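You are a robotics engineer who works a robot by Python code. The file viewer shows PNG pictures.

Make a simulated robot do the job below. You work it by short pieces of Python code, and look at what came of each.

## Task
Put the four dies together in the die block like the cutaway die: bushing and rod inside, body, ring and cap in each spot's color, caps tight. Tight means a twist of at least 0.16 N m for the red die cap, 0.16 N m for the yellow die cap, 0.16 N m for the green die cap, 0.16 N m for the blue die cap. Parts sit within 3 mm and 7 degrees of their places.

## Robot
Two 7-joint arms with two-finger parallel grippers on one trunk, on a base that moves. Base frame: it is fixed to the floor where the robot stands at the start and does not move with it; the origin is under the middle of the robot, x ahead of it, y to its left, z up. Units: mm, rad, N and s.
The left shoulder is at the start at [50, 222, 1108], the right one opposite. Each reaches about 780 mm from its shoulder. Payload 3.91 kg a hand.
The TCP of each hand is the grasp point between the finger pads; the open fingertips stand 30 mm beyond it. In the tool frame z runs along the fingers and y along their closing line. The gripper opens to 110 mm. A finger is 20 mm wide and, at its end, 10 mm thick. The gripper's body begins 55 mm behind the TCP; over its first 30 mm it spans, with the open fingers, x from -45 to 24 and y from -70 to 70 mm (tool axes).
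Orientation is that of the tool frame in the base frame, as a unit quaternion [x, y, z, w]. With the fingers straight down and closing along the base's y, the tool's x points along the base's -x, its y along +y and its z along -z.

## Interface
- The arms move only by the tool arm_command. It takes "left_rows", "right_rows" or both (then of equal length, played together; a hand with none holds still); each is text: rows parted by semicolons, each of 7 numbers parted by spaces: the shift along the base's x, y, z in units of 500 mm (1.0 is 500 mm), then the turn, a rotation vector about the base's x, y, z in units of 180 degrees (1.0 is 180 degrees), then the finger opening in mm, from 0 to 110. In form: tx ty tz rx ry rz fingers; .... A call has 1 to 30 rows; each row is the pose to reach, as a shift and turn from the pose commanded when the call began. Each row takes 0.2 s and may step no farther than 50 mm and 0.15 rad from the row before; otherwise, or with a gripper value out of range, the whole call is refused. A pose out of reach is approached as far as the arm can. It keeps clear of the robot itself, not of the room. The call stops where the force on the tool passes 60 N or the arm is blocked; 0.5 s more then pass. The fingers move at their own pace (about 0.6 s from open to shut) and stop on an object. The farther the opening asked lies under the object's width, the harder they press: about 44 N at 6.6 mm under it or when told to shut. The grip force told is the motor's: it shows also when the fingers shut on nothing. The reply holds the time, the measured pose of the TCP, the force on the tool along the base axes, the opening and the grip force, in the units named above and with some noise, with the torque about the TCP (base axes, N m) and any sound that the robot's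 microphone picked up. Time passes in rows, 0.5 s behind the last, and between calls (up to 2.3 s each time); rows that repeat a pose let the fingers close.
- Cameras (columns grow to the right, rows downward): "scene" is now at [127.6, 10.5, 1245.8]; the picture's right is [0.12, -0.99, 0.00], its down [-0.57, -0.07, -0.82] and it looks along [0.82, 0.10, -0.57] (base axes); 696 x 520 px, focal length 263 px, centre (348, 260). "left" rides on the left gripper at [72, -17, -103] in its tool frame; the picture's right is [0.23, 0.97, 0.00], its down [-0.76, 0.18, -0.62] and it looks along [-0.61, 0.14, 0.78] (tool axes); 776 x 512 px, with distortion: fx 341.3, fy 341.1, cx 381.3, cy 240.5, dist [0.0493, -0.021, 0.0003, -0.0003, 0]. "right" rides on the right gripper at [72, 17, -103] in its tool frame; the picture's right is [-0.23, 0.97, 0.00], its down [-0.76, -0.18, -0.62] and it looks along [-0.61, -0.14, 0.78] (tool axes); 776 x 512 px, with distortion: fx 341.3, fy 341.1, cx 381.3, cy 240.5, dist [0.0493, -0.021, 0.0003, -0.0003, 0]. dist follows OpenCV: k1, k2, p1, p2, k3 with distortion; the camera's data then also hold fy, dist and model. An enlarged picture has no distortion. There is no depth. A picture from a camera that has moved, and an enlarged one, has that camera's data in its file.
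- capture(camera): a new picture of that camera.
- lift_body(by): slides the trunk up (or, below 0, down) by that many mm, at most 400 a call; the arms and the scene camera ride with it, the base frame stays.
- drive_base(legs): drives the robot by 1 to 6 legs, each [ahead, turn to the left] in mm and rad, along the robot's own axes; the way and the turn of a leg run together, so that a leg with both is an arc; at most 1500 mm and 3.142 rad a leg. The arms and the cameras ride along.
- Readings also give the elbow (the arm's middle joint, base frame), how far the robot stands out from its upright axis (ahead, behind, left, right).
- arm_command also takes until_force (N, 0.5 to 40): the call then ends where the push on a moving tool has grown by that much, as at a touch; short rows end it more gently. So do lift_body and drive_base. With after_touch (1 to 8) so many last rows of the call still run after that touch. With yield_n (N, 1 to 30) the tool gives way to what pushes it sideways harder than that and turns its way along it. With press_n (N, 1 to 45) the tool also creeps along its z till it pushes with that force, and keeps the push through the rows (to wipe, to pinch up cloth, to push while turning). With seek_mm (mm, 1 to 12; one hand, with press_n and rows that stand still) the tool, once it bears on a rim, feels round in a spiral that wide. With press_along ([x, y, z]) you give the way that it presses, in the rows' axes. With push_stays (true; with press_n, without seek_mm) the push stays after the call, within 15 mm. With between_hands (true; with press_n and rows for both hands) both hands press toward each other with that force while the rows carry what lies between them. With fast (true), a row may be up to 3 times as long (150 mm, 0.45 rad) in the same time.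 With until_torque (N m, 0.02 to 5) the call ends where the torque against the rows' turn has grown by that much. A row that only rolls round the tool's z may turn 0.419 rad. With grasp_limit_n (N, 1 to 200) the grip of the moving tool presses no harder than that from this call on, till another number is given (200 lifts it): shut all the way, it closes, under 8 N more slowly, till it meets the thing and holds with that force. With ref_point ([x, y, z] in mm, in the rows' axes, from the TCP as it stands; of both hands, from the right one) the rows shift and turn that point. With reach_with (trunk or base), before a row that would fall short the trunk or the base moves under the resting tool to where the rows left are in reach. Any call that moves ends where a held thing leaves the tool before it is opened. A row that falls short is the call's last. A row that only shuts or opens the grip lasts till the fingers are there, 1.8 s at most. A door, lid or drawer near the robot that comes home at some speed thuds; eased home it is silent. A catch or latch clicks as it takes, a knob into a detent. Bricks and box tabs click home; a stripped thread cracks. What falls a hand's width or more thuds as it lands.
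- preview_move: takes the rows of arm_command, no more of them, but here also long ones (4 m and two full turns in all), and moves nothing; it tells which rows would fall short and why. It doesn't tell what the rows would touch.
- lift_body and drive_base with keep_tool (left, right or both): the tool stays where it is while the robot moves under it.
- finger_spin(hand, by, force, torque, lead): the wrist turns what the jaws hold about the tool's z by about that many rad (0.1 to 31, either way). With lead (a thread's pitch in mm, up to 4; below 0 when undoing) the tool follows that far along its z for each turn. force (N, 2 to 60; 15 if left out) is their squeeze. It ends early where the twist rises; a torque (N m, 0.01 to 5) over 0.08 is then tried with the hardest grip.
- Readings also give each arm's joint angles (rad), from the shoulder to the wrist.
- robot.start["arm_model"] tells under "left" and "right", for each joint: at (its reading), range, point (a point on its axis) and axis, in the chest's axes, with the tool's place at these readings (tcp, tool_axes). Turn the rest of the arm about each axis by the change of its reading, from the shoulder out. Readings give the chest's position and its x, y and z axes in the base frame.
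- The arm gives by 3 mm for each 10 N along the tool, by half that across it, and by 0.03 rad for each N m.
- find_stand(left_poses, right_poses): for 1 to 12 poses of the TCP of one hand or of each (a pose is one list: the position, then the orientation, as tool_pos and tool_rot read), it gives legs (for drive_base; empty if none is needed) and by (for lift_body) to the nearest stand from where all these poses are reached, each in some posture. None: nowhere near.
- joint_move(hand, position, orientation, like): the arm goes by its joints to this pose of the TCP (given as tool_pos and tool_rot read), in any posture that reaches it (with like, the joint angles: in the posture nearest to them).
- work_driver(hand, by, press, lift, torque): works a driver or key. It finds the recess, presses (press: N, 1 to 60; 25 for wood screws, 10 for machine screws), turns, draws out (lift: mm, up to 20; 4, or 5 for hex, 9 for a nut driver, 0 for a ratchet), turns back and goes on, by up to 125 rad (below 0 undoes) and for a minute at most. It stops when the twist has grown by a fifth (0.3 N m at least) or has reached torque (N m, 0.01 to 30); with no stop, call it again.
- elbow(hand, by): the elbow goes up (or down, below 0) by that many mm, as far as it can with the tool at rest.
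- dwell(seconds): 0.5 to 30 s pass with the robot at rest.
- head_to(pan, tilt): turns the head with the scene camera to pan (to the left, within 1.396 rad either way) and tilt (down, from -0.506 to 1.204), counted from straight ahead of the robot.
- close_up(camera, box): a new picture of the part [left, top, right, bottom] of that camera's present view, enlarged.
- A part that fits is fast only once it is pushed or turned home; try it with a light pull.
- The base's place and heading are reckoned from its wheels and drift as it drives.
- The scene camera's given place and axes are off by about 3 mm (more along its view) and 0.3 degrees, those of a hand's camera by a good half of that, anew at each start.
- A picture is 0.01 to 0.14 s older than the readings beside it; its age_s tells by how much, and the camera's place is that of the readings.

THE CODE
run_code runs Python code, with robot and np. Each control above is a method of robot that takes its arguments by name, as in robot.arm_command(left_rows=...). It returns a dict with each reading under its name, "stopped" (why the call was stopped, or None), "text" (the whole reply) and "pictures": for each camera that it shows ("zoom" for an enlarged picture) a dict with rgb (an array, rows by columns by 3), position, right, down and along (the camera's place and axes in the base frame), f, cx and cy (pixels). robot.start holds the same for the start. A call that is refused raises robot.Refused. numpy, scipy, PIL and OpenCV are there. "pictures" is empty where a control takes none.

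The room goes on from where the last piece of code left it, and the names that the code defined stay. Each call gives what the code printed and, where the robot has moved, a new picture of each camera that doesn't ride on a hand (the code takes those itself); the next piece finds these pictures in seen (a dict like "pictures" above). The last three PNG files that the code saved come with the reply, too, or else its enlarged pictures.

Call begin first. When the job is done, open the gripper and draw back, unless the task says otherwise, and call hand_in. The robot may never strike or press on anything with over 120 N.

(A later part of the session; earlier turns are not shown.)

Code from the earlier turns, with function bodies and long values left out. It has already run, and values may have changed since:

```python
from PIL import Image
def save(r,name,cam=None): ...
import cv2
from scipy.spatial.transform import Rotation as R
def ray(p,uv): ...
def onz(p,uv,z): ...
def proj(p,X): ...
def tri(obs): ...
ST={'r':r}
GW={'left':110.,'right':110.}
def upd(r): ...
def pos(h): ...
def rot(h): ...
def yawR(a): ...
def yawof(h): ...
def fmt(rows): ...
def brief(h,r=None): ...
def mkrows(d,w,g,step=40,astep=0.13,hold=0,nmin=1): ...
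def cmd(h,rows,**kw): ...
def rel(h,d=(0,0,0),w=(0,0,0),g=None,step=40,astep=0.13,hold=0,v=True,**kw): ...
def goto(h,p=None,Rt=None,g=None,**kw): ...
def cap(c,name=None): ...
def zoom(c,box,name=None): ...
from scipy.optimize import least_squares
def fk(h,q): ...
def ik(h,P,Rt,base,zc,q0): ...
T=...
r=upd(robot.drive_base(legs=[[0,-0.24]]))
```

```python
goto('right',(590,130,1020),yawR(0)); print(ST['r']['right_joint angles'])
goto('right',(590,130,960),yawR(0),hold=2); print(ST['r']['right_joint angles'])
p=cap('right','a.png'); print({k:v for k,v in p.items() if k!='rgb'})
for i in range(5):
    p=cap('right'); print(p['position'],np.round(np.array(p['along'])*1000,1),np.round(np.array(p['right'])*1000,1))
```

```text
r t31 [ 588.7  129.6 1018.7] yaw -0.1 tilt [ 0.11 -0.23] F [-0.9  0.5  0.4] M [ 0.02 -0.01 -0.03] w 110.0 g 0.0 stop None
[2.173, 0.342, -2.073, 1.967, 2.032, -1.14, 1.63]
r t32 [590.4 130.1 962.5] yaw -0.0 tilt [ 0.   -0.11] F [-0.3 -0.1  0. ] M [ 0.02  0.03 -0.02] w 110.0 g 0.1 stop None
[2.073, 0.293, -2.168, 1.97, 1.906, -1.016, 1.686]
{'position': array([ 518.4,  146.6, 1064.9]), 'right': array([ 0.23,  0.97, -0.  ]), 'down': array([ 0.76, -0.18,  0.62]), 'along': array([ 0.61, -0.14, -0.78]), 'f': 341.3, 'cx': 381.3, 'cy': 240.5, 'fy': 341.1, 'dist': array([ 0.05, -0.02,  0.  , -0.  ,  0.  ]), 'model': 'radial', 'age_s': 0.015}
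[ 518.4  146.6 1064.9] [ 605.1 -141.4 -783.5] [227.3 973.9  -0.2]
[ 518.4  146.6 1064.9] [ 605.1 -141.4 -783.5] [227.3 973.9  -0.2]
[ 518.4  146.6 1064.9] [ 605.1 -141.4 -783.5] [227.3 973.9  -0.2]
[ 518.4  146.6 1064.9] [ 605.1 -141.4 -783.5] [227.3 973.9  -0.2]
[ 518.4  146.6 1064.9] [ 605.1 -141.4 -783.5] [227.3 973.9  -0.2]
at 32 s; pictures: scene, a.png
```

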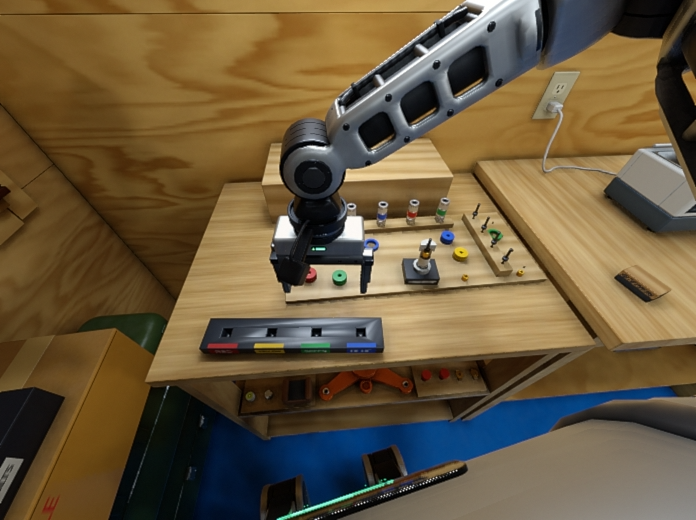

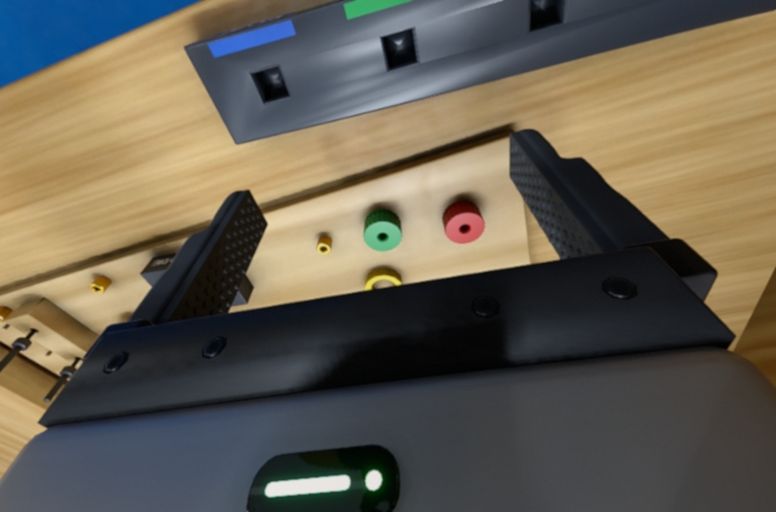

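```python
RCT=np.array([[-0.2276,0.9738,0],[-0.7615,-0.178,-0.6232],[-0.6069,-0.1418,0.7820]]).T # cam axes in tool (cols)
u_,s_,vt_=np.linalg.svd(RCT);RCT=u_@vt_
def zoomat(X,half=50,name=None,c='right',ref=None):
    ref=ref or cap(c)
    u,v=proj(ref,X)[0]
    H,W=ref['rgb'].shape[:2]
    hw=half*W/H
    u=np.clip(u,hw,W-hw);v=np.clip(v,half,H-half)
    p=zoom(c,[u-hw,v-half,u+hw,v+half],name)
    p['full']={k:x for k,x in ref.items() if k!='rgb'}
    p['tcp']=pos('right') 
    return p
p0=cap('right')
G=onz(p0,(382,236),868);Rc=onz(p0,(465,228),868);print(G,Rc,onz(p0,(324,247),862))
goto('right',(G[0],G[1],935),yawR(0),hold=2)
p=cap('right','a.png')
z=zoomat(G,45,'b.png');print({k:v for k,v in z.items() if k!='rgb'},z['rgb'].shape)
z=zoomat(Rc,45,'c.png');print({k:v for k,v in z.items() if k!='rgb'})
```

```text
[666.5  112.51 868.  ] [672.93 171.83 868.  ] [671.3  65.6 862. ]
r t33 [667.  112.3 933.8] yaw -0.0 tilt [ 0.   -0.11] F [-0.7  0.1 -0.2] M [-0.02 -0.04 -0.01] w 110.0 g 0.0 stop None
{'position': array([ 595.4,  127.2, 1037.7]), 'right': array([0.23, 0.97, 0.  ]), 'down': array([ 0.76, -0.18,  0.62]), 'along': array([ 0.61, -0.14, -0.78]), 'f': 1939.0, 'cx': 369.9, 'cy': 784.9, 'age_s': 0.015, 'full': {'position': array([ 595.4,  127.2, 1037.7]), 'right': array([0.23, 0.97, 0.  ]), 'down': array([ 0.76, -0.18,  0.62]), 'along': array([ 0.61, -0.14, -0.78]), 'f': 341.3, 'cx': 381.3, 'cy': 240.5, 'fy': 341.1, 'dist': array([ 0.05, -0.02,  0.  , -0.  ,  0.  ]), 'model': 'radial', 'age_s': 0.015}, 'tcp': array([667. , 112.3, 933.8])} (513, 776, 3)
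{'position': array([ 595.4,  127.2, 1037.7]), 'right': array([0.23, 0.97, 0.  ]), 'down': array([ 0.76, -0.18,  0.62]), 'along': array([ 0.61, -0.14, -0.78]), 'f': 1958.0, 'cx': -298.7, 'cy': 867.3, 'age_s': 0.015, 'full': {'position': array([ 595.4,  127.2, 1037.7]), 'right': array([0.23, 0.97, 0.  ]), 'down': array([ 0.76, -0.18,  0.62]), 'along': array([ 0.61, -0.14, -0.78]), 'f': 341.3, 'cx': 381.3, 'cy': 240.5, 'fy': 341.1, 'dist': array([ 0.05, -0.02,  0.  , -0.  ,  0.  ]), 'model': 'radial', 'age_s': 0.015}, 'tcp': array([667. , 112.3, 933.8])}
at 33 s; pictures: scene, a.png, b.png, c.png
```

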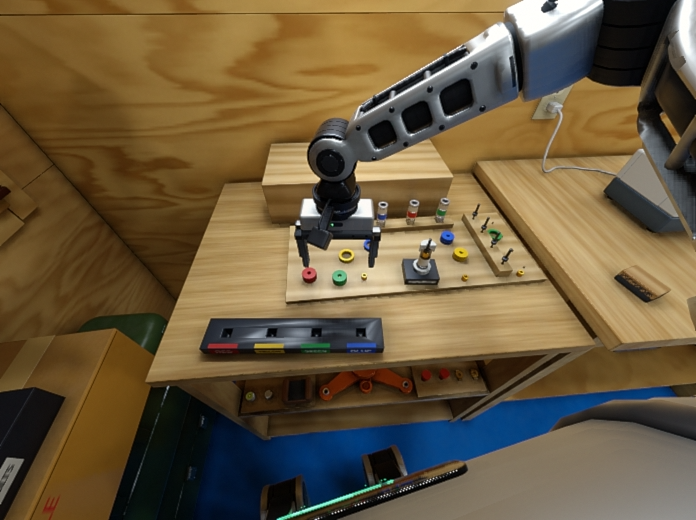

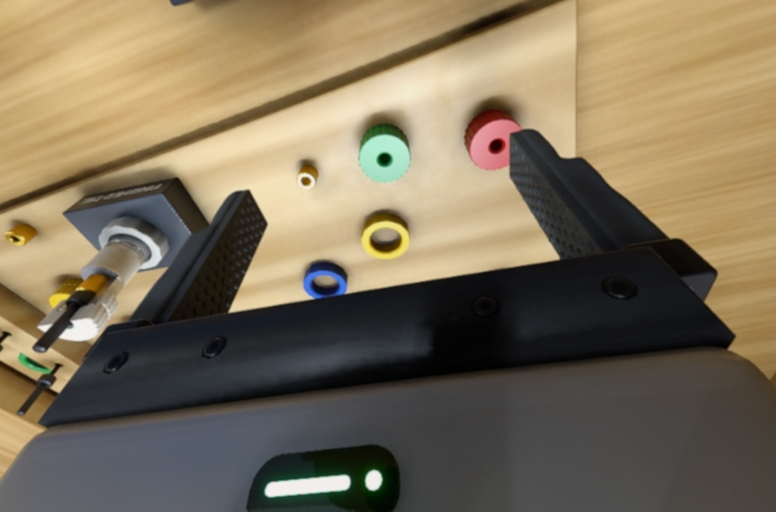

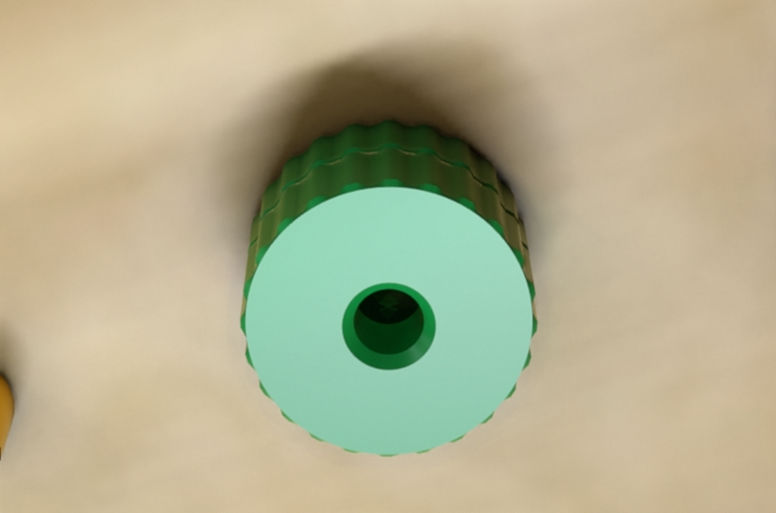

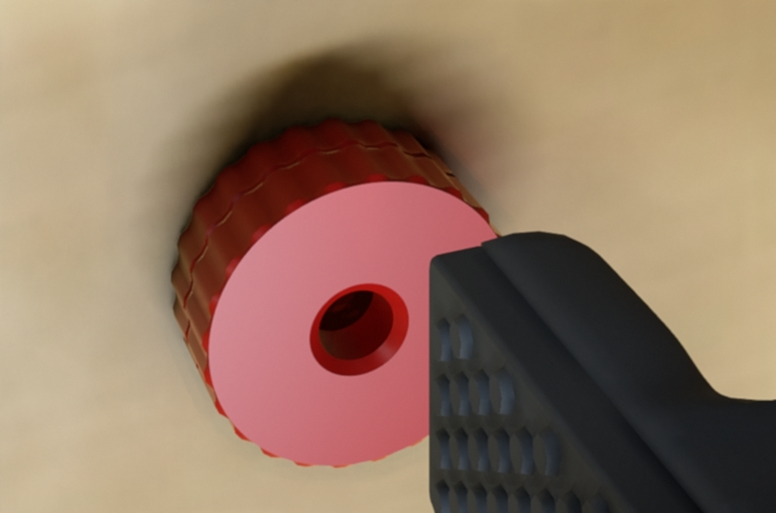

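```python
BU=np.array([671.3,65.6,862]);YR=onz(p,(386,238),860)
CAL=[]
def calshot():
    ref=cap('right');d={'ref':ref,'tcp':pos('right'),'yaw':yawof('right')}
    for n,X in (('G',G),('R',Rc),('B',BU),('Y',YR)):
        u,v=proj(ref,X)[0]
        if 30<u<746 and 25<v<300: d[n]=zoomat(X,43,ref=ref)
    CAL.append(d)
def turnto(yw,p=None,h='right',**kw):
    # unwrapped yaw move
    cur=yawof(h); cur+=360*round((YW[h]-cur)/360)
    while abs(yw-cur)>170:
        mid=cur+np.sign(yw-cur)*120; goto(h,None,yawR(mid),v=False); cur=mid
    YW[h]=yw
    return goto(h,p,yawR(yw),**kw)
YW={'right':0,'left':0}
for zz,yws in ((935,(0,-55,60,120,180,235)),(1000,(210,150,90,30,-30))):
    for yw in yws:
        turnto(yw,(G[0],G[1],zz),hold=3); calshot()
def mosaic(ims,name,cols=4,w=388):
    ims=[cv2.resize(i,(w,int(w*0.66)),interpolation=cv2.INTER_AREA) for i in ims]
    while len(ims)%cols: ims.append(ims[0]*0)
    Image.fromarray(np.vstack([np.hstack(ims[i:i+cols]) for i in range(0,len(ims),cols)])).save(name)
mosaic([d['G']['rgb'] for d in CAL],'a.png',w=260)
mosaic([d['ref']['rgb'] for d in CAL],'b.png',w=300)
print(ST['r']['right_joint angles'])
```

```text
r t34 [666.9 111.7 935.6] yaw -0.0 tilt [-0.11  0.57] F [-0.6 -0.3 -0.4] M [0.   0.   0.02] w 110.0 g 0.1 stop None
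r t36 [666.  114.3 934.7] yaw -54.9 tilt [ 0.1  -0.05] F [-0.3  0.3  0.1] M [0.01 0.01 0.01] w 110.0 g 0.0 stop None
r t40 [666.1 111.2 936. ] yaw 60.1 tilt [0.35 0.07] F [0.2 0.  0. ] M [-0.03  0.02 -0.02] w 110.0 g 0.0 stop None
r t43 [667.6 112.9 933.9] yaw 119.8 tilt [-0.02 -0.26] F [ 0.6  0.2 -0.5] M [ 0.   -0.01 -0.02] w 110.0 g 0.0 stop None
r t45 [666.1 111.1 934.7] yaw -179.9 tilt [0.11 0.23] F [ 0.  -0.9  0.6] M [-0.01 -0.03 -0.02] w 110.0 g 0.1 stop None
r t47 [667.5 112.4 934.6] yaw -124.8 tilt [-0.05  0.1 ] F [-0.1  0.2  0.4] M [-0.02  0.01 -0.01] w 110.0 g 0.1 stop None
r t49 [ 665.   113.5 1001.5] yaw -150.2 tilt [ 0.2 -0.3] F [-1.  -0.2  0.3] M [-0.01 -0.01  0.03] w 110.0 g 0.0 stop None
r t51 [667.2 112.7 999.1] yaw 150.1 tilt [0.03 0.11] F [-0.7  1.   0.3] M [ 0.   -0.01 -0.01] w 110.0 g 0.0 stop None
r t54 [ 665.2  112.2 1000.1] yaw 90.0 tilt [0.16 0.  ] F [ 0.   0.6 -0.4] M [0.   0.   0.01] w 110.0 g 0.0 stop None
r t56 [667.8 112.7 999.4] yaw 29.8 tilt [0.08 0.14] F [ 0.1  0.3 -0.1] M [ 0.02 -0.02 -0.01] w 110.0 g 0.1 stop None
r t59 [ 667.4  112.6 1000.5] yaw -29.8 tilt [-0.11  0.03] F [0.4 0.3 0.7] M [ 0.   -0.02  0.  ] w 110.0 g 0.0 stop None
[2.11, 0.372, -2.189, 1.752, 2.04, -1.131, 1.887]
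at 59 s; pictures: scene, a.png, b.png
```

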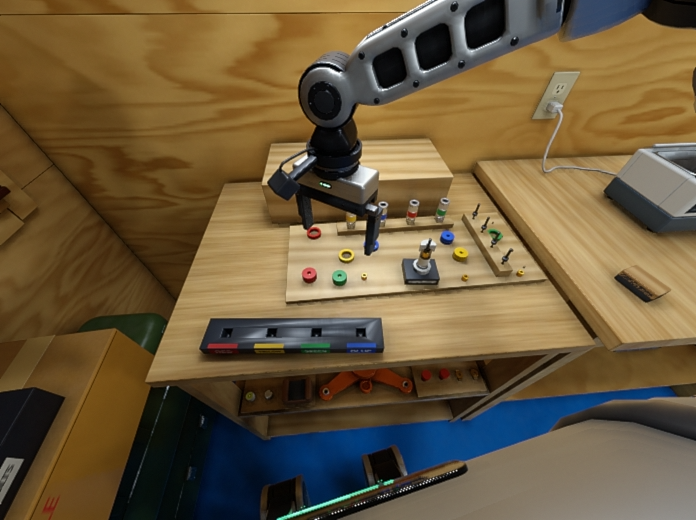

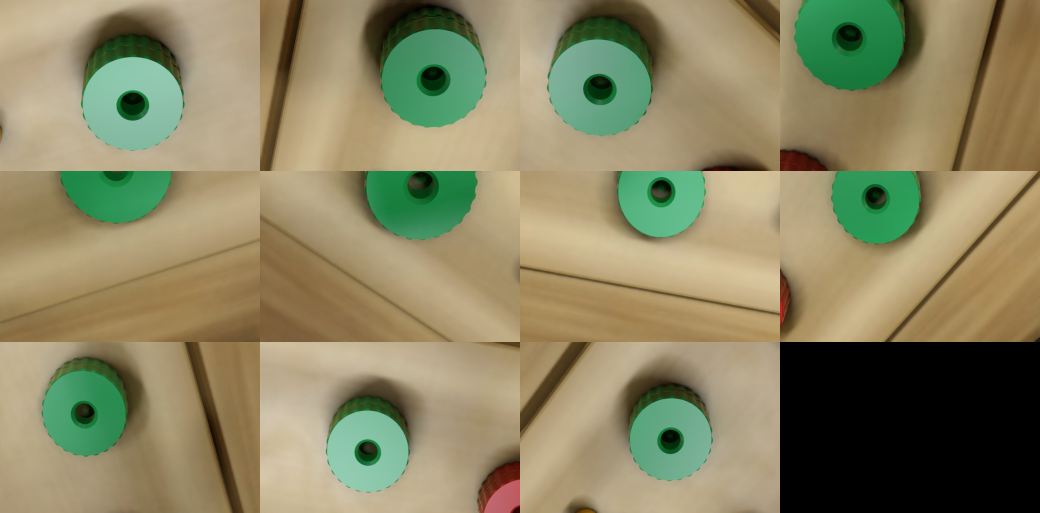

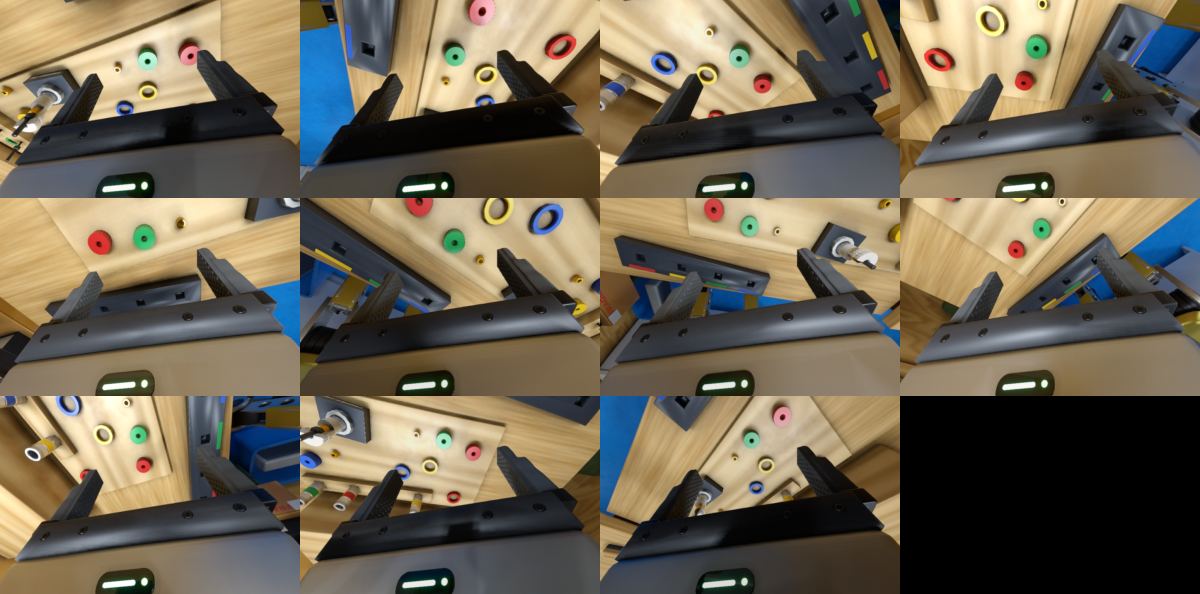

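```python
from scipy import ndimage as ndi
def blobc(p,col,near):
    im=cv2.cvtColor(p['rgb'],cv2.COLOR_RGB2HSV).astype(int);h,s,v=im[...,0],im[...,1],im[...,2]
    m={'G':(h>55)&(h<90)&(s>50),'R':((h<6)|(h>168))&(s>60)}[col]&(v>30)
    m=ndi.binary_fill_holes(m);lab,n=ndi.label(m)
    best=None
    for i in range(1,n+1):
        a=(lab==i)
        if a.sum()<300: continue
        c=np.array(ndi.center_of_mass(a))[::-1];d=np.linalg.norm(c-near)
        if best is None or d<best[0]: best=(d,c,a)
    if best is None or best[0]>60: return None
    a=ndi.binary_erosion(best[2],iterations=9)
    if not a.any(): return None
    g=ndi.gaussian_filter(p['rgb'].astype(float).sum(2),2.5);g[~a]=1e9
    return np.array(np.unravel_index(g.argmin(),g.shape))[::-1].astype(float)
for col,X in (('G',G),('R',Rc)):
    obs=[(d['ref'],blobc(d['ref'],col,proj(d['ref'],X)[0])) for d in CAL]
    obs=[o for o in obs if o[1] is not None]
    print(col,*tri(obs))
```

```text
G [683.32 111.24 845.04] [2.11, 2.92, 2.11, 2.12, 2.7, 2.2, 2.32, 2.21, 0.62, 2.7, 3.16]
R [690.23 176.16 846.02] [1.65, 3.05, 2.03, 1.99, 2.67, 2.03, 2.74, 1.87, 0.68, 2.22, 3.35]
at 59 s; pictures: none, as the robot has not moved
```

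```python
def samp(p,X):
    uv=proj(p,X.reshape(-1,3));im=p.get('_f')
    if im is None: im=p['_f']=cv2.GaussianBlur(p['rgb'].astype(np.float32),(0,0),0.8)
    H,W=im.shape[:2]
    ok=(uv[:,0]>1)&(uv[:,0]<W-2)&(uv[:,1]>1)&(uv[:,1]<H-2)
    v=np.stack([ndi.map_coordinates(im[...,k],[uv[:,1],uv[:,0]],order=1,mode='nearest') for k in range(3)],1)
    return v.reshape(X.shape[:-1]+(3,)),ok.reshape(X.shape[:-1])
def circ_search(p,c,r,span=8,st=0.25,n=48,ang=None):
    th=np.linspace(0,2*np.pi,n,endpoint=False) if ang is None else np.radians(np.linspace(ang[0],ang[1],n))
    e=np.stack([np.cos(th),np.sin(th),0*th],1)
    g=np.arange(-span,span+1e-6,st);gx,gy=np.meshgrid(g,g,indexing='ij')
    C=np.stack([c[0]+gx,c[1]+gy,0*gx+c[2]],-1)[:,:,None,:]
    a,o1=samp(p,C+e*(r+st*1.2));b,o2=samp(p,C+e*(r-st*1.2))
    s=(np.sqrt(np.linalg.norm(a-b,axis=-1))*(o1&o2)).mean(-1)
    i,j=np.unravel_index(s.argmax(),s.shape)
    return np.array([c[0]+g[i],c[1]+g[j],c[2]]),s.max()
def circ_fit(p,c,r,band=0.5,n=90,ang=None,fixr=False,it=2):
    c=np.array(c,float)
    th=np.linspace(0,2*np.pi,n,endpoint=False) if ang is None else np.radians(np.linspace(ang[0],ang[1],n))
    e=np.stack([np.cos(th),np.sin(th),0*th],1)
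    for _ in range(it):
        t=np.arange(-band,band+1e-6,0.03)
        X=c+e[:,None,:]*(r+t)[None,:,None]
        v,ok=samp(p,X)
        gr=np.linalg.norm(ndi.gaussian_filter1d(v,2.5,axis=1,order=1,mode='nearest'),axis=-1)
        k=gr.argmax(1);good=ok.all(1)&(k>1)&(k<len(t)-2)&(gr.max(1)>0.6)
        P=X[np.arange(n),k][good]
        if len(P)<10: return None
        f=(lambda x:np.linalg.norm(P[:,:2]-x[:2],axis=1)-(r if fixr else x[2]))
        s=least_squares(f,[c[0],c[1],r],loss='cauchy',f_scale=0.06)
        c[:2]=s.x[:2];r=r if fixr else s.x[2]
    return c,r,float((np.abs(s.fun)<0.12).sum()/n)
def drawc(p,circs,name=None):
    im=p['rgb'].copy();th=np.linspace(0,2*np.pi,60)
    for c,r in circs:
        uv=proj(p,np.array(c)+r*np.stack([np.cos(th),np.sin(th),0*th],1))
        for u,v in uv:
            if abs(u)<1e4 and abs(v)<1e4: cv2.circle(im,(int(round(u)),int(round(v))),1,(255,0,255),-1)
    if name: Image.fromarray(im).save(name)
    return im
OBS=[];ims=[]
for col,X in (('G',(683.3,111.2,851)),('R',(690.2,176.2,851))):
    for i,d in enumerate(CAL):
        if col not in d: continue
        p=d[col];c,s=circ_search(p,X,4.85,span=5)
        f=circ_fit(p,c,4.85)
        if f is None: print(col,i,None);continue
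        print(col,i,round(d['yaw']),f[0],round(f[1],2),round(f[2],2))
        ims.append(drawc(p,[(f[0],f[1])]))
        if f[2]>0.7: OBS.append((col,p,proj(p,f[0])[0]))
mosaic(ims,'a.png',cols=5,w=260)
for col in 'GR': print(col,*tri([(p,uv) for c,p,uv in OBS if c==col]))
```

```text
G 0 0 [680.33 110.23 851.  ] 4.86 1.0
G 1 -55 [680.1 111.6 851. ] 4.88 1.0
G 2 60 [683.12 109.26 851.  ] 4.85 1.0
G 3 120 [684.16 111.57 851.  ] 4.84 1.0
G 4 -180 [684.22 112.47 851.  ] 4.88 0.44
G 5 -125 [681.36 114.51 851.  ] 4.85 0.78
G 6 -150 [683.22 113.51 851.  ] 4.85 1.0
G 7 150 [684.72 111.89 851.  ] 4.86 1.0
G 8 90 [682.82 109.68 851.  ] 4.86 1.0
G 9 30 [682.57 109.11 851.  ] 4.85 1.0
G 10 -30 [679.39 111.03 851.  ] 4.84 1.0
R 0 0 [687.04 174.2  851.  ] 4.85 1.0
R 1 -55 [686.83 175.88 851.  ] 4.87 1.0
R 2 60 [689.89 173.18 851.  ] 4.85 0.8
R 3 120 [690.84 175.27 851.  ] 4.84 0.63
R 4 -180 [691.59 175.48 851.  ] 4.16 0.27
R 5 -125 [688.12 178.3  851.  ] 4.88 0.38
R 6 -150 [689.87 177.38 851.  ] 4.85 0.67
R 7 150 [691.46 175.88 851.  ] 4.86 0.96
R 8 90 [689.6  173.65 851.  ] 4.85 0.91
R 9 30 [689.33 173.25 851.  ] 4.85 1.0
R 10 -30 [686.02 174.93 851.  ] 4.83 1.0
G [682.56 111.26 847.67] [1.5, 1.96, 2.02, 2.11, 3.06, 1.98, 2.11, 0.95, 2.21, 2.42]
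R [689.76 175.67 846.73] [0.64, 1.79, 1.7, 2.32, 0.56, 1.52, 2.42]
at 59 s; pictures: a.png
```

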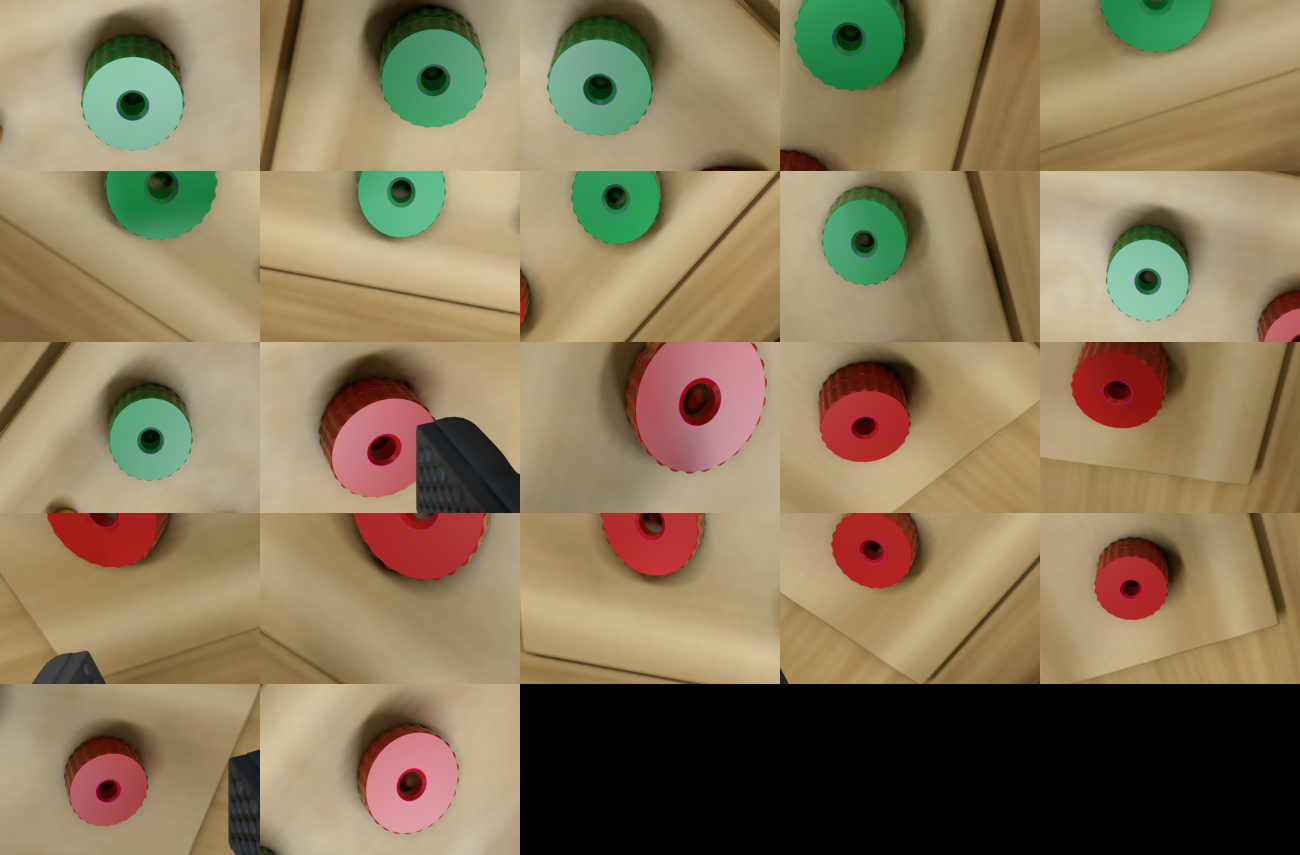

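```python
def camM(p): return np.stack([p['right'],p['down'],p['along']],1).astype(float)
def fixp(p,x):
    M=camM(p);Mt=M@RCT.T  # tool axes in base
    q=dict(p);q['position']=np.array(p['position'])+Mt@x[:3]
    M2=Mt@R.from_rotvec(x[3:6]).as_matrix()@RCT
    q['right'],q['down'],q['along']=M2.T
    return q
def res(x):
    out=[]
    for c,p,uv in OBS:
        X=x[6:9] if c=='G' else x[9:12]
        o,d=ray(fixp(p,x),uv);e=(X-o)-d*((X-o)@d);out+=list(e)
    return np.r_[out,x[:3]/1.7*0.3,x[3:6]/0.003*0.3]
s=least_squares(res,np.r_[np.zeros(6),683,111,850,690,176,850],x_scale=[1,1,1,.003,.003,.003]+[1]*6)
print(s.x[:3],np.degrees(s.x[3:6]),s.x[6:]);print(s.fun[:-6].reshape(-1,3))
```

```text
[-2.02  1.79 -0.5 ] [ 0.08 -0.03 -0.02] [682.04 111.61 853.09 688.75 175.13 852.93]
[[ 0.21 -0.34  0.13]
 [-0.2   0.2  -0.12]
 [-0.21  0.15 -0.03]
 [ 0.26 -0.41 -0.16]
 [ 0.29 -0.64  0.1 ]
 [-0.36  0.31  0.05]
 [-0.29  0.22  0.09]
 [ 0.9   0.15  0.17]
 [-1.02  0.29 -0.33]
 [ 0.42  0.07  0.1 ]
 [ 0.29 -0.33  0.06]
 [-0.17  0.01 -0.04]
 [-0.26  0.17 -0.  ]
 [-0.23  0.04  0.04]
 [ 0.87 -0.04  0.12]
 [-1.02  0.11 -0.34]
 [ 0.52  0.04  0.15]]
at 59 s; pictures: none, as the robot has not moved
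```

```python
XC=s.x[:6].copy(); XC[3:]=XC[3:]
def capr(name=None): 
    p=cap('right',name); q=fixp(p,XC); q['Mt']=camM(p)@RCT.T; q['tcp']=np.array(p['position'])-q['Mt']@np.array([72,17,-103.]); q['tcpr']=pos('right'); return q
def zr(X,half=43,name=None,ref=None):
    ref=ref or capr()
    u,v=proj(ref,X)[0];H,W=ref['rgb'].shape[:2];hw=half*W/H
    u=np.clip(u,hw,W-hw);v=np.clip(v,half,H-half)
    q=fixp(zoom('right',[u-hw,v-half,u+hw,v+half],name),XC)
    q['Mt']=ref['Mt'];q['tcp']=ref['tcpr'];return q
G=np.array([682.04,111.61,853.09])
turnto(0,(682,111.6,915),hold=3)
ref=capr();print('cam in tool',ref['Mt'].T@(np.array(cap('right')['position'])-pos('right')))
def look(X,r,**kw):
    p=zr(X);c,_=circ_search(p,X,r,span=3);f=circ_fit(p,c,r);return p,f
def rep(tag):
    p,f=look(G,4.85); true=pos('right')+(G-f[0])
    print(tag,'read',pos('right'),'err',(G-f[0])[:2],'true',true[:2],'tilt',np.degrees(p['Mt'][:2,2]),'r',round(f[1],3))
rep('0')
for d in [(0,0,0),(0.5,0,0),(0.5,0,0),(0.5,0,0),(0.5,0,0),(-0.5,0,0),(-0.5,0,0),(-0.5,0,0),(-0.5,0,0),(0,0.5,0),(0,0.5,0),(0,0.5,0),(0,-0.5,0),(0,-0.5,0),(0,-0.5,0),(0,0,-10),(0,0,-10),(0,0,10),(0,0,10)]:
    rel('right',d,hold=2,v=False);rep(str(d))
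```

```text
r t61 [680.9 112.4 915. ] yaw -0.3 tilt [-0.23 -0.11] F [-0.7  1.1  0.7] M [ 0.01 -0.02  0.  ] w 110.0 g 0.0 stop None
cam in tool [  71.17   15.94 -102.43]
0 read [680.9 112.4 915. ] err [-0.94 -0.68] true [679.96 111.72] tilt [-0.23 -0.05] r 4.807
(0, 0, 0) read [680.9 112.4 915.2] err [-0.99 -0.65] true [679.91 111.75] tilt [-0.21 -0.04] r 4.806
(0.5, 0, 0) read [681.5 110.4 914.5] err [ 0.37 -0.19] true [681.87 110.21] tilt [-0.28 -0.07] r 4.806
(0.5, 0, 0) read [681.5 110.3 914.6] err [ 0.38 -0.15] true [681.88 110.15] tilt [-0.26 -0.06] r 4.807
(0.5, 0, 0) read [683.5 111.1 915.7] err [0.4  1.17] true [683.9  112.27] tilt [-0.35 -0.01] r 4.804
(0.5, 0, 0) read [683.5 111.1 915.7] err [0.39 1.15] true [683.89 112.25] tilt [-0.35 -0.01] r 4.805
(-0.5, 0, 0) read [683.5 111.1 915.7] err [0.4  1.17] true [683.9  112.27] tilt [-0.34 -0.01] r 4.803
(-0.5, 0, 0) read [683.5 111.1 915.7] err [0.39 1.15] true [683.89 112.25] tilt [-0.34 -0.01] r 4.804
(-0.5, 0, 0) read [681.1 110.2 914.8] err [ 1.07 -0.15] true [682.17 110.05] tilt [-0.31 -0.04] r 4.808
(-0.5, 0, 0) read [681.2 110.2 914.8] err [ 1.16 -0.2 ] true [682.36 110.  ] tilt [-0.31 -0.03] r 4.806
(0, 0.5, 0) read [680.1 112.5 914.4] err [ 0.36 -1.06] true [680.46 111.44] tilt [-0.22 -0.02] r 4.791
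(0, 0.5, 0) read [681.3 112.9 914.5] err [ 0.33 -0.32] true [681.63 112.58] tilt [-0.32 -0.07] r 4.795
(0, 0.5, 0) read [681.2 112.9 914.4] err [ 0.26 -0.37] true [681.46 112.53] tilt [-0.33 -0.07] r 4.796
(0, -0.5, 0) read [681.2 112.9 914.4] err [ 0.28 -0.36] true [681.48 112.54] tilt [-0.32 -0.07] r 4.796
(0, -0.5, 0) read [682.1 111.3 915.6] err [ 0.3  -1.12] true [682.4  110.18] tilt [-0.3  -0.08] r 4.794
(0, -0.5, 0) read [682.2 111.2 915.6] err [ 0.39 -1.13] true [682.59 110.07] tilt [-0.29 -0.07] r 4.795
(0, 0, -10) read [681.5 112.9 904.4] err [ 0.11 -0.49] true [681.61 112.41] tilt [-0.23 -0.  ] r 4.823
(0, 0, -10) read [681.1 111.1 895. ] err [-0.56 -0.14] true [680.54 110.96] tilt [-0.28 -0.04] r 4.821
(0, 0, 10) read [680.5 111.7 904.5] err [0.71 0.06] true [681.21 111.76] tilt [-0.34 -0.21] r 4.804
(0, 0, 10) read [680.1 111.7 914.7] err [-0.37 -0.18] true [679.73 111.52] tilt [-0.32 -0.1 ] r 4.775
at 74 s; pictures: scene, 174_zoom.png, 177_zoom.png, 180_zoom.png
```

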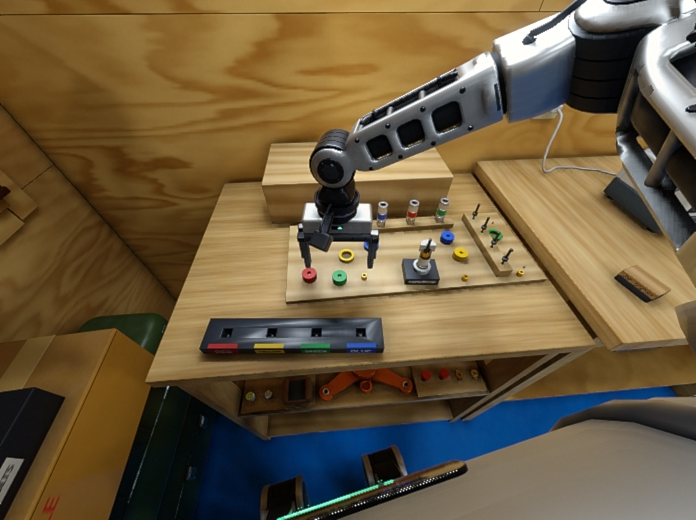

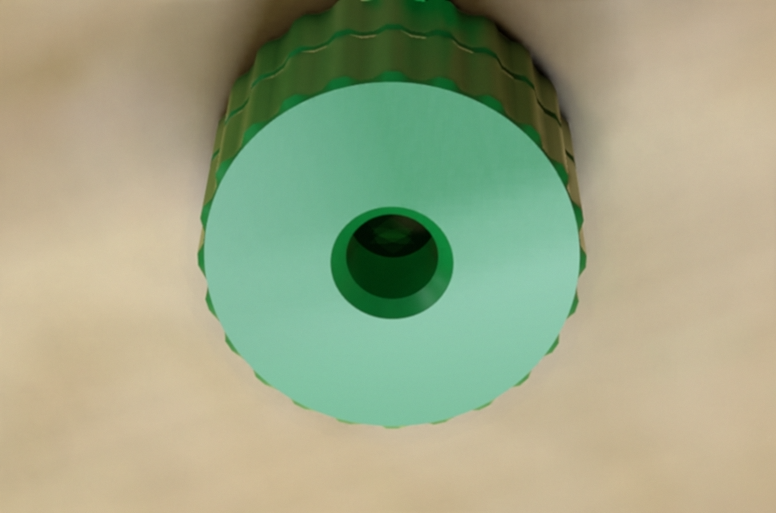

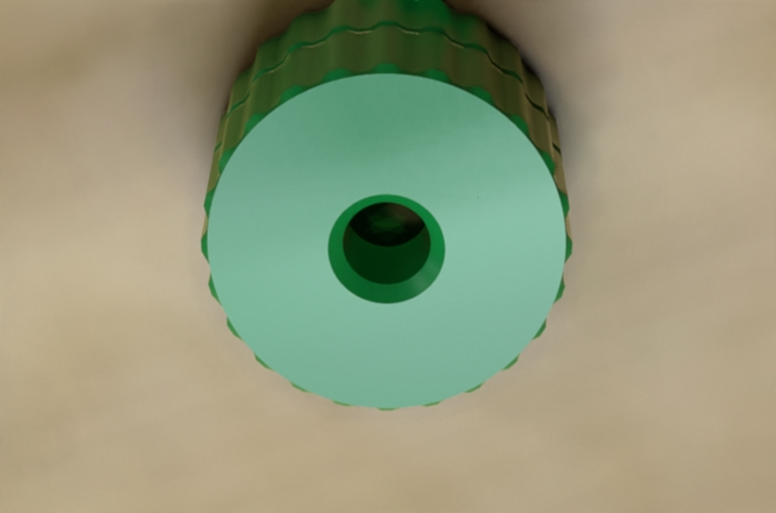

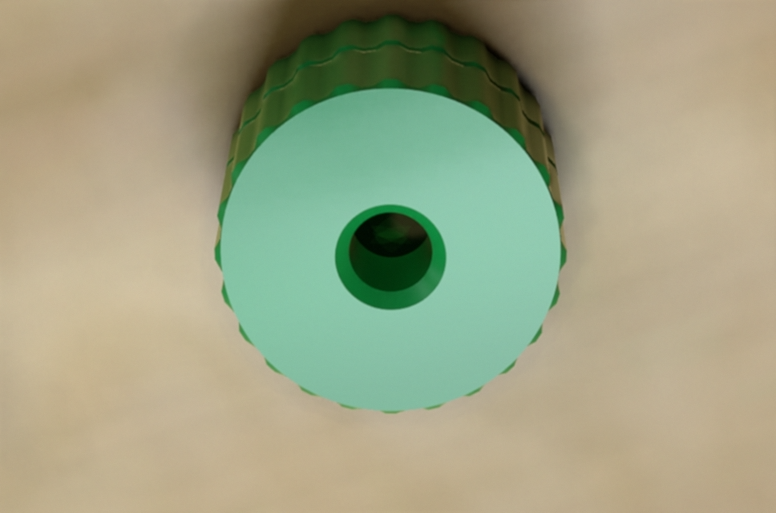

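```python
CT=np.array([72,16.8,-103.])
def rep(tag):
    p,f=look(G,4.85); camn=np.array(p['position'])-p['Mt']@XC[:3]
    true=camn+(G-f[0])-p['Mt']@CT
    print(tag,'read',pos('right'),'camtcp',camn-p['Mt']@CT,'true',true[:2],'tilt',np.degrees(p['Mt'][:2,2]),'r',round(f[1],3), np.array(ST['r']['chest position']))
rep('0')
for d in [(0.5,0,0)]*5+[(-0.5,0,0)]*5+[(0,0.5,0)]*4+[(0,-0.5,0)]*4+[(0,0,-10),(0,0,-10),(0,0,10),(0,0,10)]:
    rel('right',d,hold=2,v=False);rep(str(d))
Image.fromarray(np.zeros((8,8,3),'uint8')).save('a.png')
```

```text
0 read [680.1 111.7 914.7] camtcp [681.74 111.31 914.01] true [681.37 111.14] tilt [-0.32 -0.1 ] r 4.774 [ 228.1   87.  1168.8]
(0.5, 0, 0) read [681.1 111.7 915.3] camtcp [681.1  112.19 915.09] true [682.13 111.11] tilt [-0.35 -0.05] r 4.802 [ 228.    87.  1168.8]
(0.5, 0, 0) read [681.  111.7 915.2] camtcp [680.99 112.29 915.08] true [681.99 111.15] tilt [-0.36 -0.05] r 4.802 [ 228.    87.  1168.8]
(0.5, 0, 0) read [681.1 111.7 915.2] camtcp [681.   112.19 915.08] true [682.05 111.13] tilt [-0.35 -0.05] r 4.803 [ 228.    87.  1168.8]
(0.5, 0, 0) read [683.  111.9 915.6] camtcp [683.6  110.52 914.83] true [683.03 111.13] tilt [-0.23 -0.06] r 4.797 [ 228.    87.  1168.8]
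(0.5, 0, 0) read [682.9 111.9 915.5] camtcp [683.5  110.53 914.73] true [683.   111.15] tilt [-0.23 -0.06] r 4.797 [ 228.    87.  1168.8]
(-0.5, 0, 0) read [683.  111.9 915.6] camtcp [683.51 110.53 914.73] true [683.04 111.13] tilt [-0.23 -0.06] r 4.795 [ 228.    87.  1168.8]
(-0.5, 0, 0) read [683.  111.9 915.5] camtcp [683.51 110.53 914.73] true [683.04 111.14] tilt [-0.23 -0.06] r 4.797 [ 228.    87.  1168.8]
(-0.5, 0, 0) read [681.5 111.  915.1] camtcp [681.21 110.97 915.51] true [681.85 111.3 ] tilt [-0.35 -0.14] r 4.818 [ 228.    87.  1168.8]
(-0.5, 0, 0) read [682.1 111.  914.9] camtcp [679.63 111.73 915.46] true [681.15 111.16] tilt [-0.28 -0.04] r 4.82 [ 228.    87.  1168.8]
(-0.5, 0, 0) read [682.1 110.9 914.7] camtcp [679.68 111.7  915.34] true [681.13 111.12] tilt [-0.3  -0.05] r 4.82 [ 228.    87.  1168.8]
(0, 0.5, 0) read [682.  111.  914.7] camtcp [679.59 111.71 915.34] true [681.12 111.15] tilt [-0.3  -0.05] r 4.82 [ 228.    87.  1168.8]
(0, 0.5, 0) read [681.  113.  915.3] camtcp [681.57 111.57 914.32] true [681.51 112.12] tilt [-0.24 -0.09] r 4.786 [ 228.    87.  1168.8]
(0, 0.5, 0) read [681.7 113.  916.2] camtcp [680.34 113.83 914.02] true [681.59 113.14] tilt [-0.26 -0.13] r 4.777 [ 228.    87.  1168.8]
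(0, 0.5, 0) read [681.6 113.  916.1] camtcp [680.24 113.85 913.92] true [681.54 113.1 ] tilt [-0.27 -0.13] r 4.777 [ 228.    87.  1168.8]
(0, -0.5, 0) read [679.8 112.  916.2] camtcp [679.83 112.01 915.33] true [680.05 112.23] tilt [-0.33 -0.08] r 4.814 [ 228.    87.  1168.8]
(0, -0.5, 0) read [679.9 112.  916.3] camtcp [679.93 112.01 915.41] true [680.08 112.25] tilt [-0.33 -0.08] r 4.816 [ 228.    87.  1168.8]
(0, -0.5, 0) read [681.8 110.6 915.8] camtcp [681.74 110.06 915.86] true [680.82 111.19] tilt [-0.26  0.  ] r 4.835 [ 228.    87.  1168.8]
(0, -0.5, 0) read [681.8 110.6 915.8] camtcp [681.73 110.05 915.75] true [680.79 111.17] tilt [-0.27  0.01] r 4.834 [ 228.    87.  1168.8]
(0, 0, -10) read [680.8 111.9 905. ] camtcp [681.44 110.94 906.12] true [680.24 111.35] tilt [-0.27 -0.15] r 4.829 [ 227.9   87.  1168.8]
(0, 0, -10) read [680.4 112.4 894.6] camtcp [680.78 111.99 894.75] true [680.61 110.93] tilt [-0.29 -0.05] r 4.798 [ 227.9   87.  1168.8]
(0, 0, 10) read [680.5 111.8 905.9] camtcp [680.54 111.75 905.83] true [680.24 112.  ] tilt [-0.25 -0.15] r 4.826 [ 228.9   86.3 1168.8]
(0, 0, 10) read [681.5 113.1 914.7] camtcp [680.63 111.32 914.98] true [680.43 111.56] tilt [-0.27 -0.07] r 4.799 [ 228.9   86.3 1168.8]
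at 90 s; pictures: scene, a.png
```

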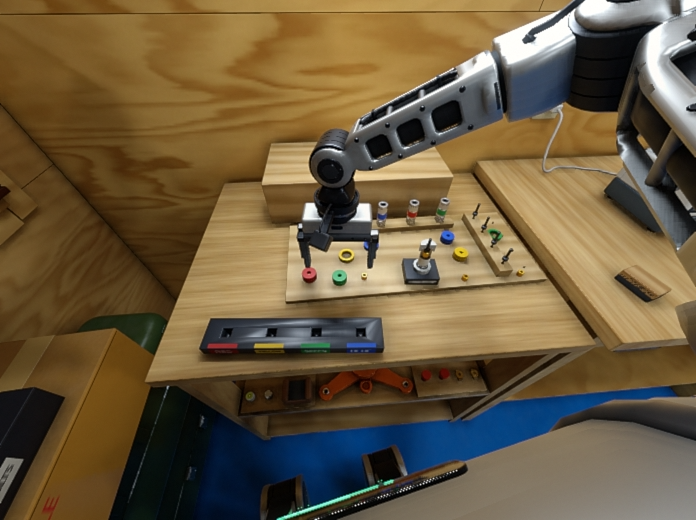

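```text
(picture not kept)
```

```python
C={h:{'p':pos(h),'R':rot(h)} for h in ('left','right')}
C['right']={'p':np.array([680.7,111.7,915.2]),'R':R.from_matrix(capr()['Mt'])}
def resync(h,k=1.0):
    c=C[h];c['p']=c['p']+k*(pos(h)-c['p']);c['R']=R.from_rotvec(k*(rot(h)*c['R'].inv()).as_rotvec())*c['R']
def cmd(h,rows,**kw):
    r=upd(robot.arm_command(**{h+'_rows':fmt(rows)},**kw)); GW[h]=rows[-1][2]
    c=C[h];c['p']=c['p']+rows[-1][0];c['R']=R.from_rotvec(rows[-1][1])*c['R']
    off=np.linalg.norm(pos(h)-c['p'])
    if r['stopped'] or 'press_n' in kw or 'yield_n' in kw or off>5: resync(h)
    elif np.linalg.norm(rows[-1][0])>3: resync(h,0.15)
    if 'out of reach' in r['text']: print('REACH:',[l for l in r['text'].split('\n') if 'reach' in l])
    for l in r['text'].split('\n'):
        if 'sound' in l or 'heard' in l or 'microphone' in l: print('SOUND',l)
    return r
def goto(h,p=None,Rt=None,g=None,**kw):
    d=np.zeros(3) if p is None else np.array(p,float)-C[h]['p']
    w=np.zeros(3) if Rt is None else (Rt*C[h]['R'].inv()).as_rotvec()
    return rel(h,d,w,g,**kw)
goto('right',(682,112,1000),yawR(0))
goto('right',(790,50,1000),yawR(0),hold=2); v1=capr('a.png')
goto('right',(810,-90,1010),yawR(0),hold=2); v2=capr('b.png')
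goto('right',(760,-220,1010),yawR(0),hold=2); v3=capr('c.png'); print(ST['r']['right_joint angles'],ST['r']['right_elbow'])
```

```text
r t91 [ 681.5  111.1 1000.9] yaw 0.1 tilt [0.23 0.11] F [ 0.7 -0.1 -0.1] M [-0.04  0.03  0.  ] w 110.0 g 0.0 stop None
r t92 [ 789.4   50.  1000.2] yaw 0.1 tilt [0.11 0.11] F [-0.4  0.1 -0.2] M [-0.01 -0.03 -0.01] w 110.0 g 0.2 stop None
r t93 [ 812.   -89.9 1009.4] yaw 0.2 tilt [0.23 0.12] F [0.5 0.  0.5] M [-0.01 -0.02  0.01] w 110.0 g 0.0 stop None
r t95 [ 758.6 -219.1 1008.8] yaw 0.3 tilt [0.34 0.12] F [ 0.1 -0.3  0. ] M [-0.04  0.02  0.01] w 110.0 g 0.2 stop None
[2.089, 1.229, -2.131, 1.585, 1.738, -1.496, 0.55] [504.8, -351.7, 1217.5]
at 95 s; pictures: scene, a.png, b.png, c.png
```

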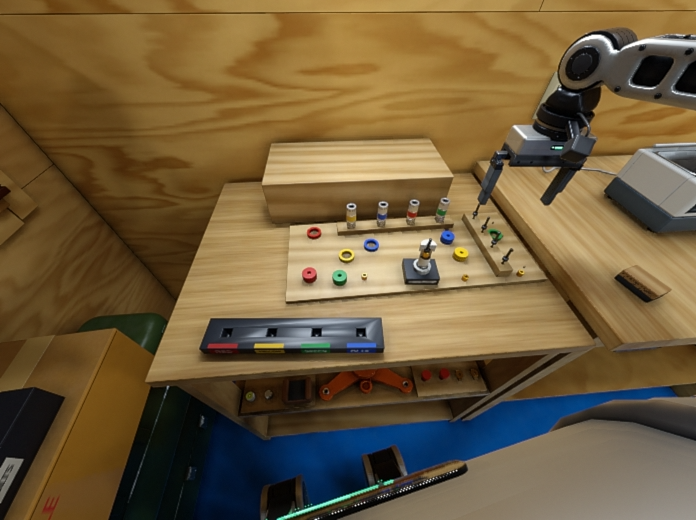

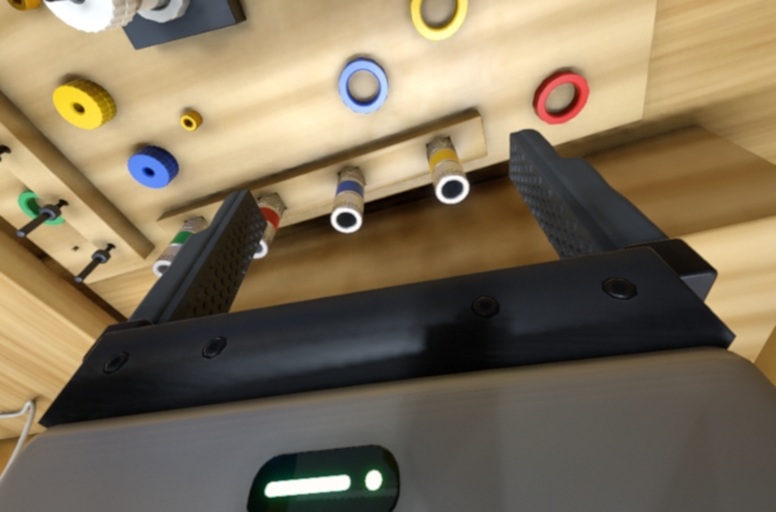

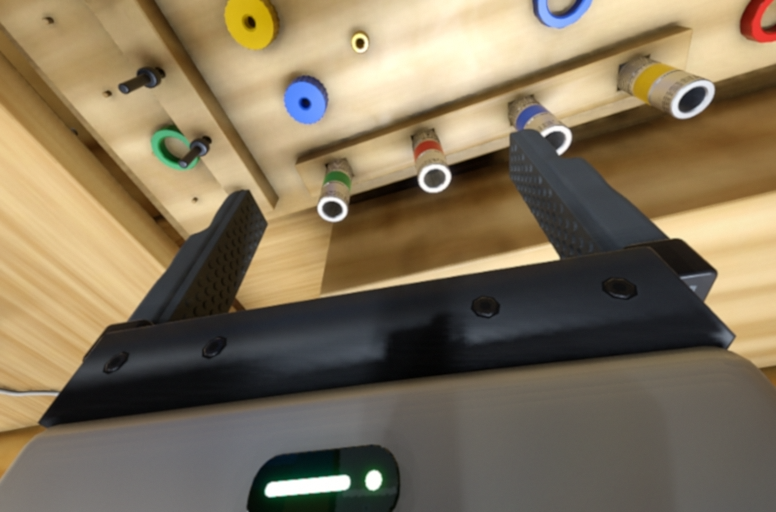

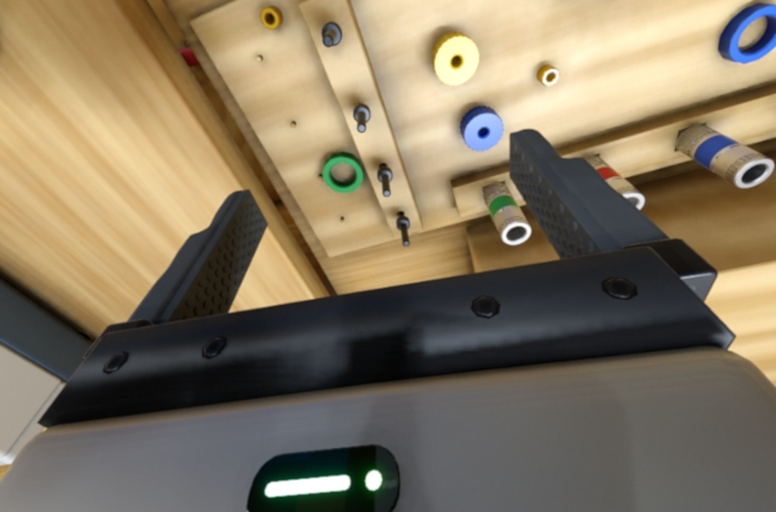

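```python
P={}
for n,ob in {'body_y':[(v1,(452,187)),(v2,(693,99))],'body_b':[(v1,(346,219)),(v3,(753,172))],'body_r':[(v2,(434,178)),(v3,(632,198))],'body_g':[(v2,(332,209)),(v3,(516,234))],
 'cap_y':[(v1,(78,106)),(v2,(249,22)),(v3,(456,61))],'cap_b':[(v1,(150,169)),(v2,(305,103)),(v3,(483,131))],'bu2':[(v1,(189,122)),(v2,(360,44)),(v3,(551,77))],
 'ring_g':[(v2,(172,150)),(v3,(342,173))],'ring_b':[(v1,(363,87)),(v3,(754,36))],
 'rod3':[(v2,(124,88)),(v3,(361,128))],'rod2':[(v1,(21,234)),(v2,(183,163)),(v3,(386,192))],'rod1':[(v1,(79,279)),(v3,(406,242))],
 'dot':[(v2,(108,93)),(v3,(293,123))],'boxtop':[(v2,(321,294)),(v3,(474,272))]}.items():
    X,e=tri(ob);P[n]=X;print(n,X,e)
zr(P['dot'],43,'a.png',v3);zr(P['rod3']-[0,0,15],43,'b.png',v3);zr(P['body_g']-[0,0,30],50,'c.png',v3)
```

```text
body_y [840.26  88.03 906.9 ] [0.81, 0.81]
body_b [849.14  12.54 904.86] [0.45, 0.45]
body_r [854.13 -61.29 907.15] [2.96, 2.96]
body_g [ 866.22 -137.43  906.21] [0.1, 0.1]
cap_y [ 751.16 -162.86  846.36] [0.57, 0.26, 0.42]
cap_b [ 806.67 -146.03  845.04] [0.8, 0.86, 0.25]
bu2 [779.39 -95.81 840.84] [0.39, 0.51, 0.16]
ring_g [ 818.84 -266.55  843.29] [1.05, 1.05]
ring_b [784.55  39.35 836.91] [0.23, 0.23]
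rod3 [ 763.84 -232.21  897.55] [0.14, 0.14]
rod2 [ 813.78 -226.73  897.51] [0.6, 0.08, 0.54]
rod1 [ 863.23 -220.87  897.44] [0.67, 0.67]
dot [ 771.29 -294.65  832.09] [0.18, 0.18]
boxtop [ 925.61 -168.76  905.8 ] [17.83, 17.83]
at 95 s; pictures: a.png, b.png, c.png
```

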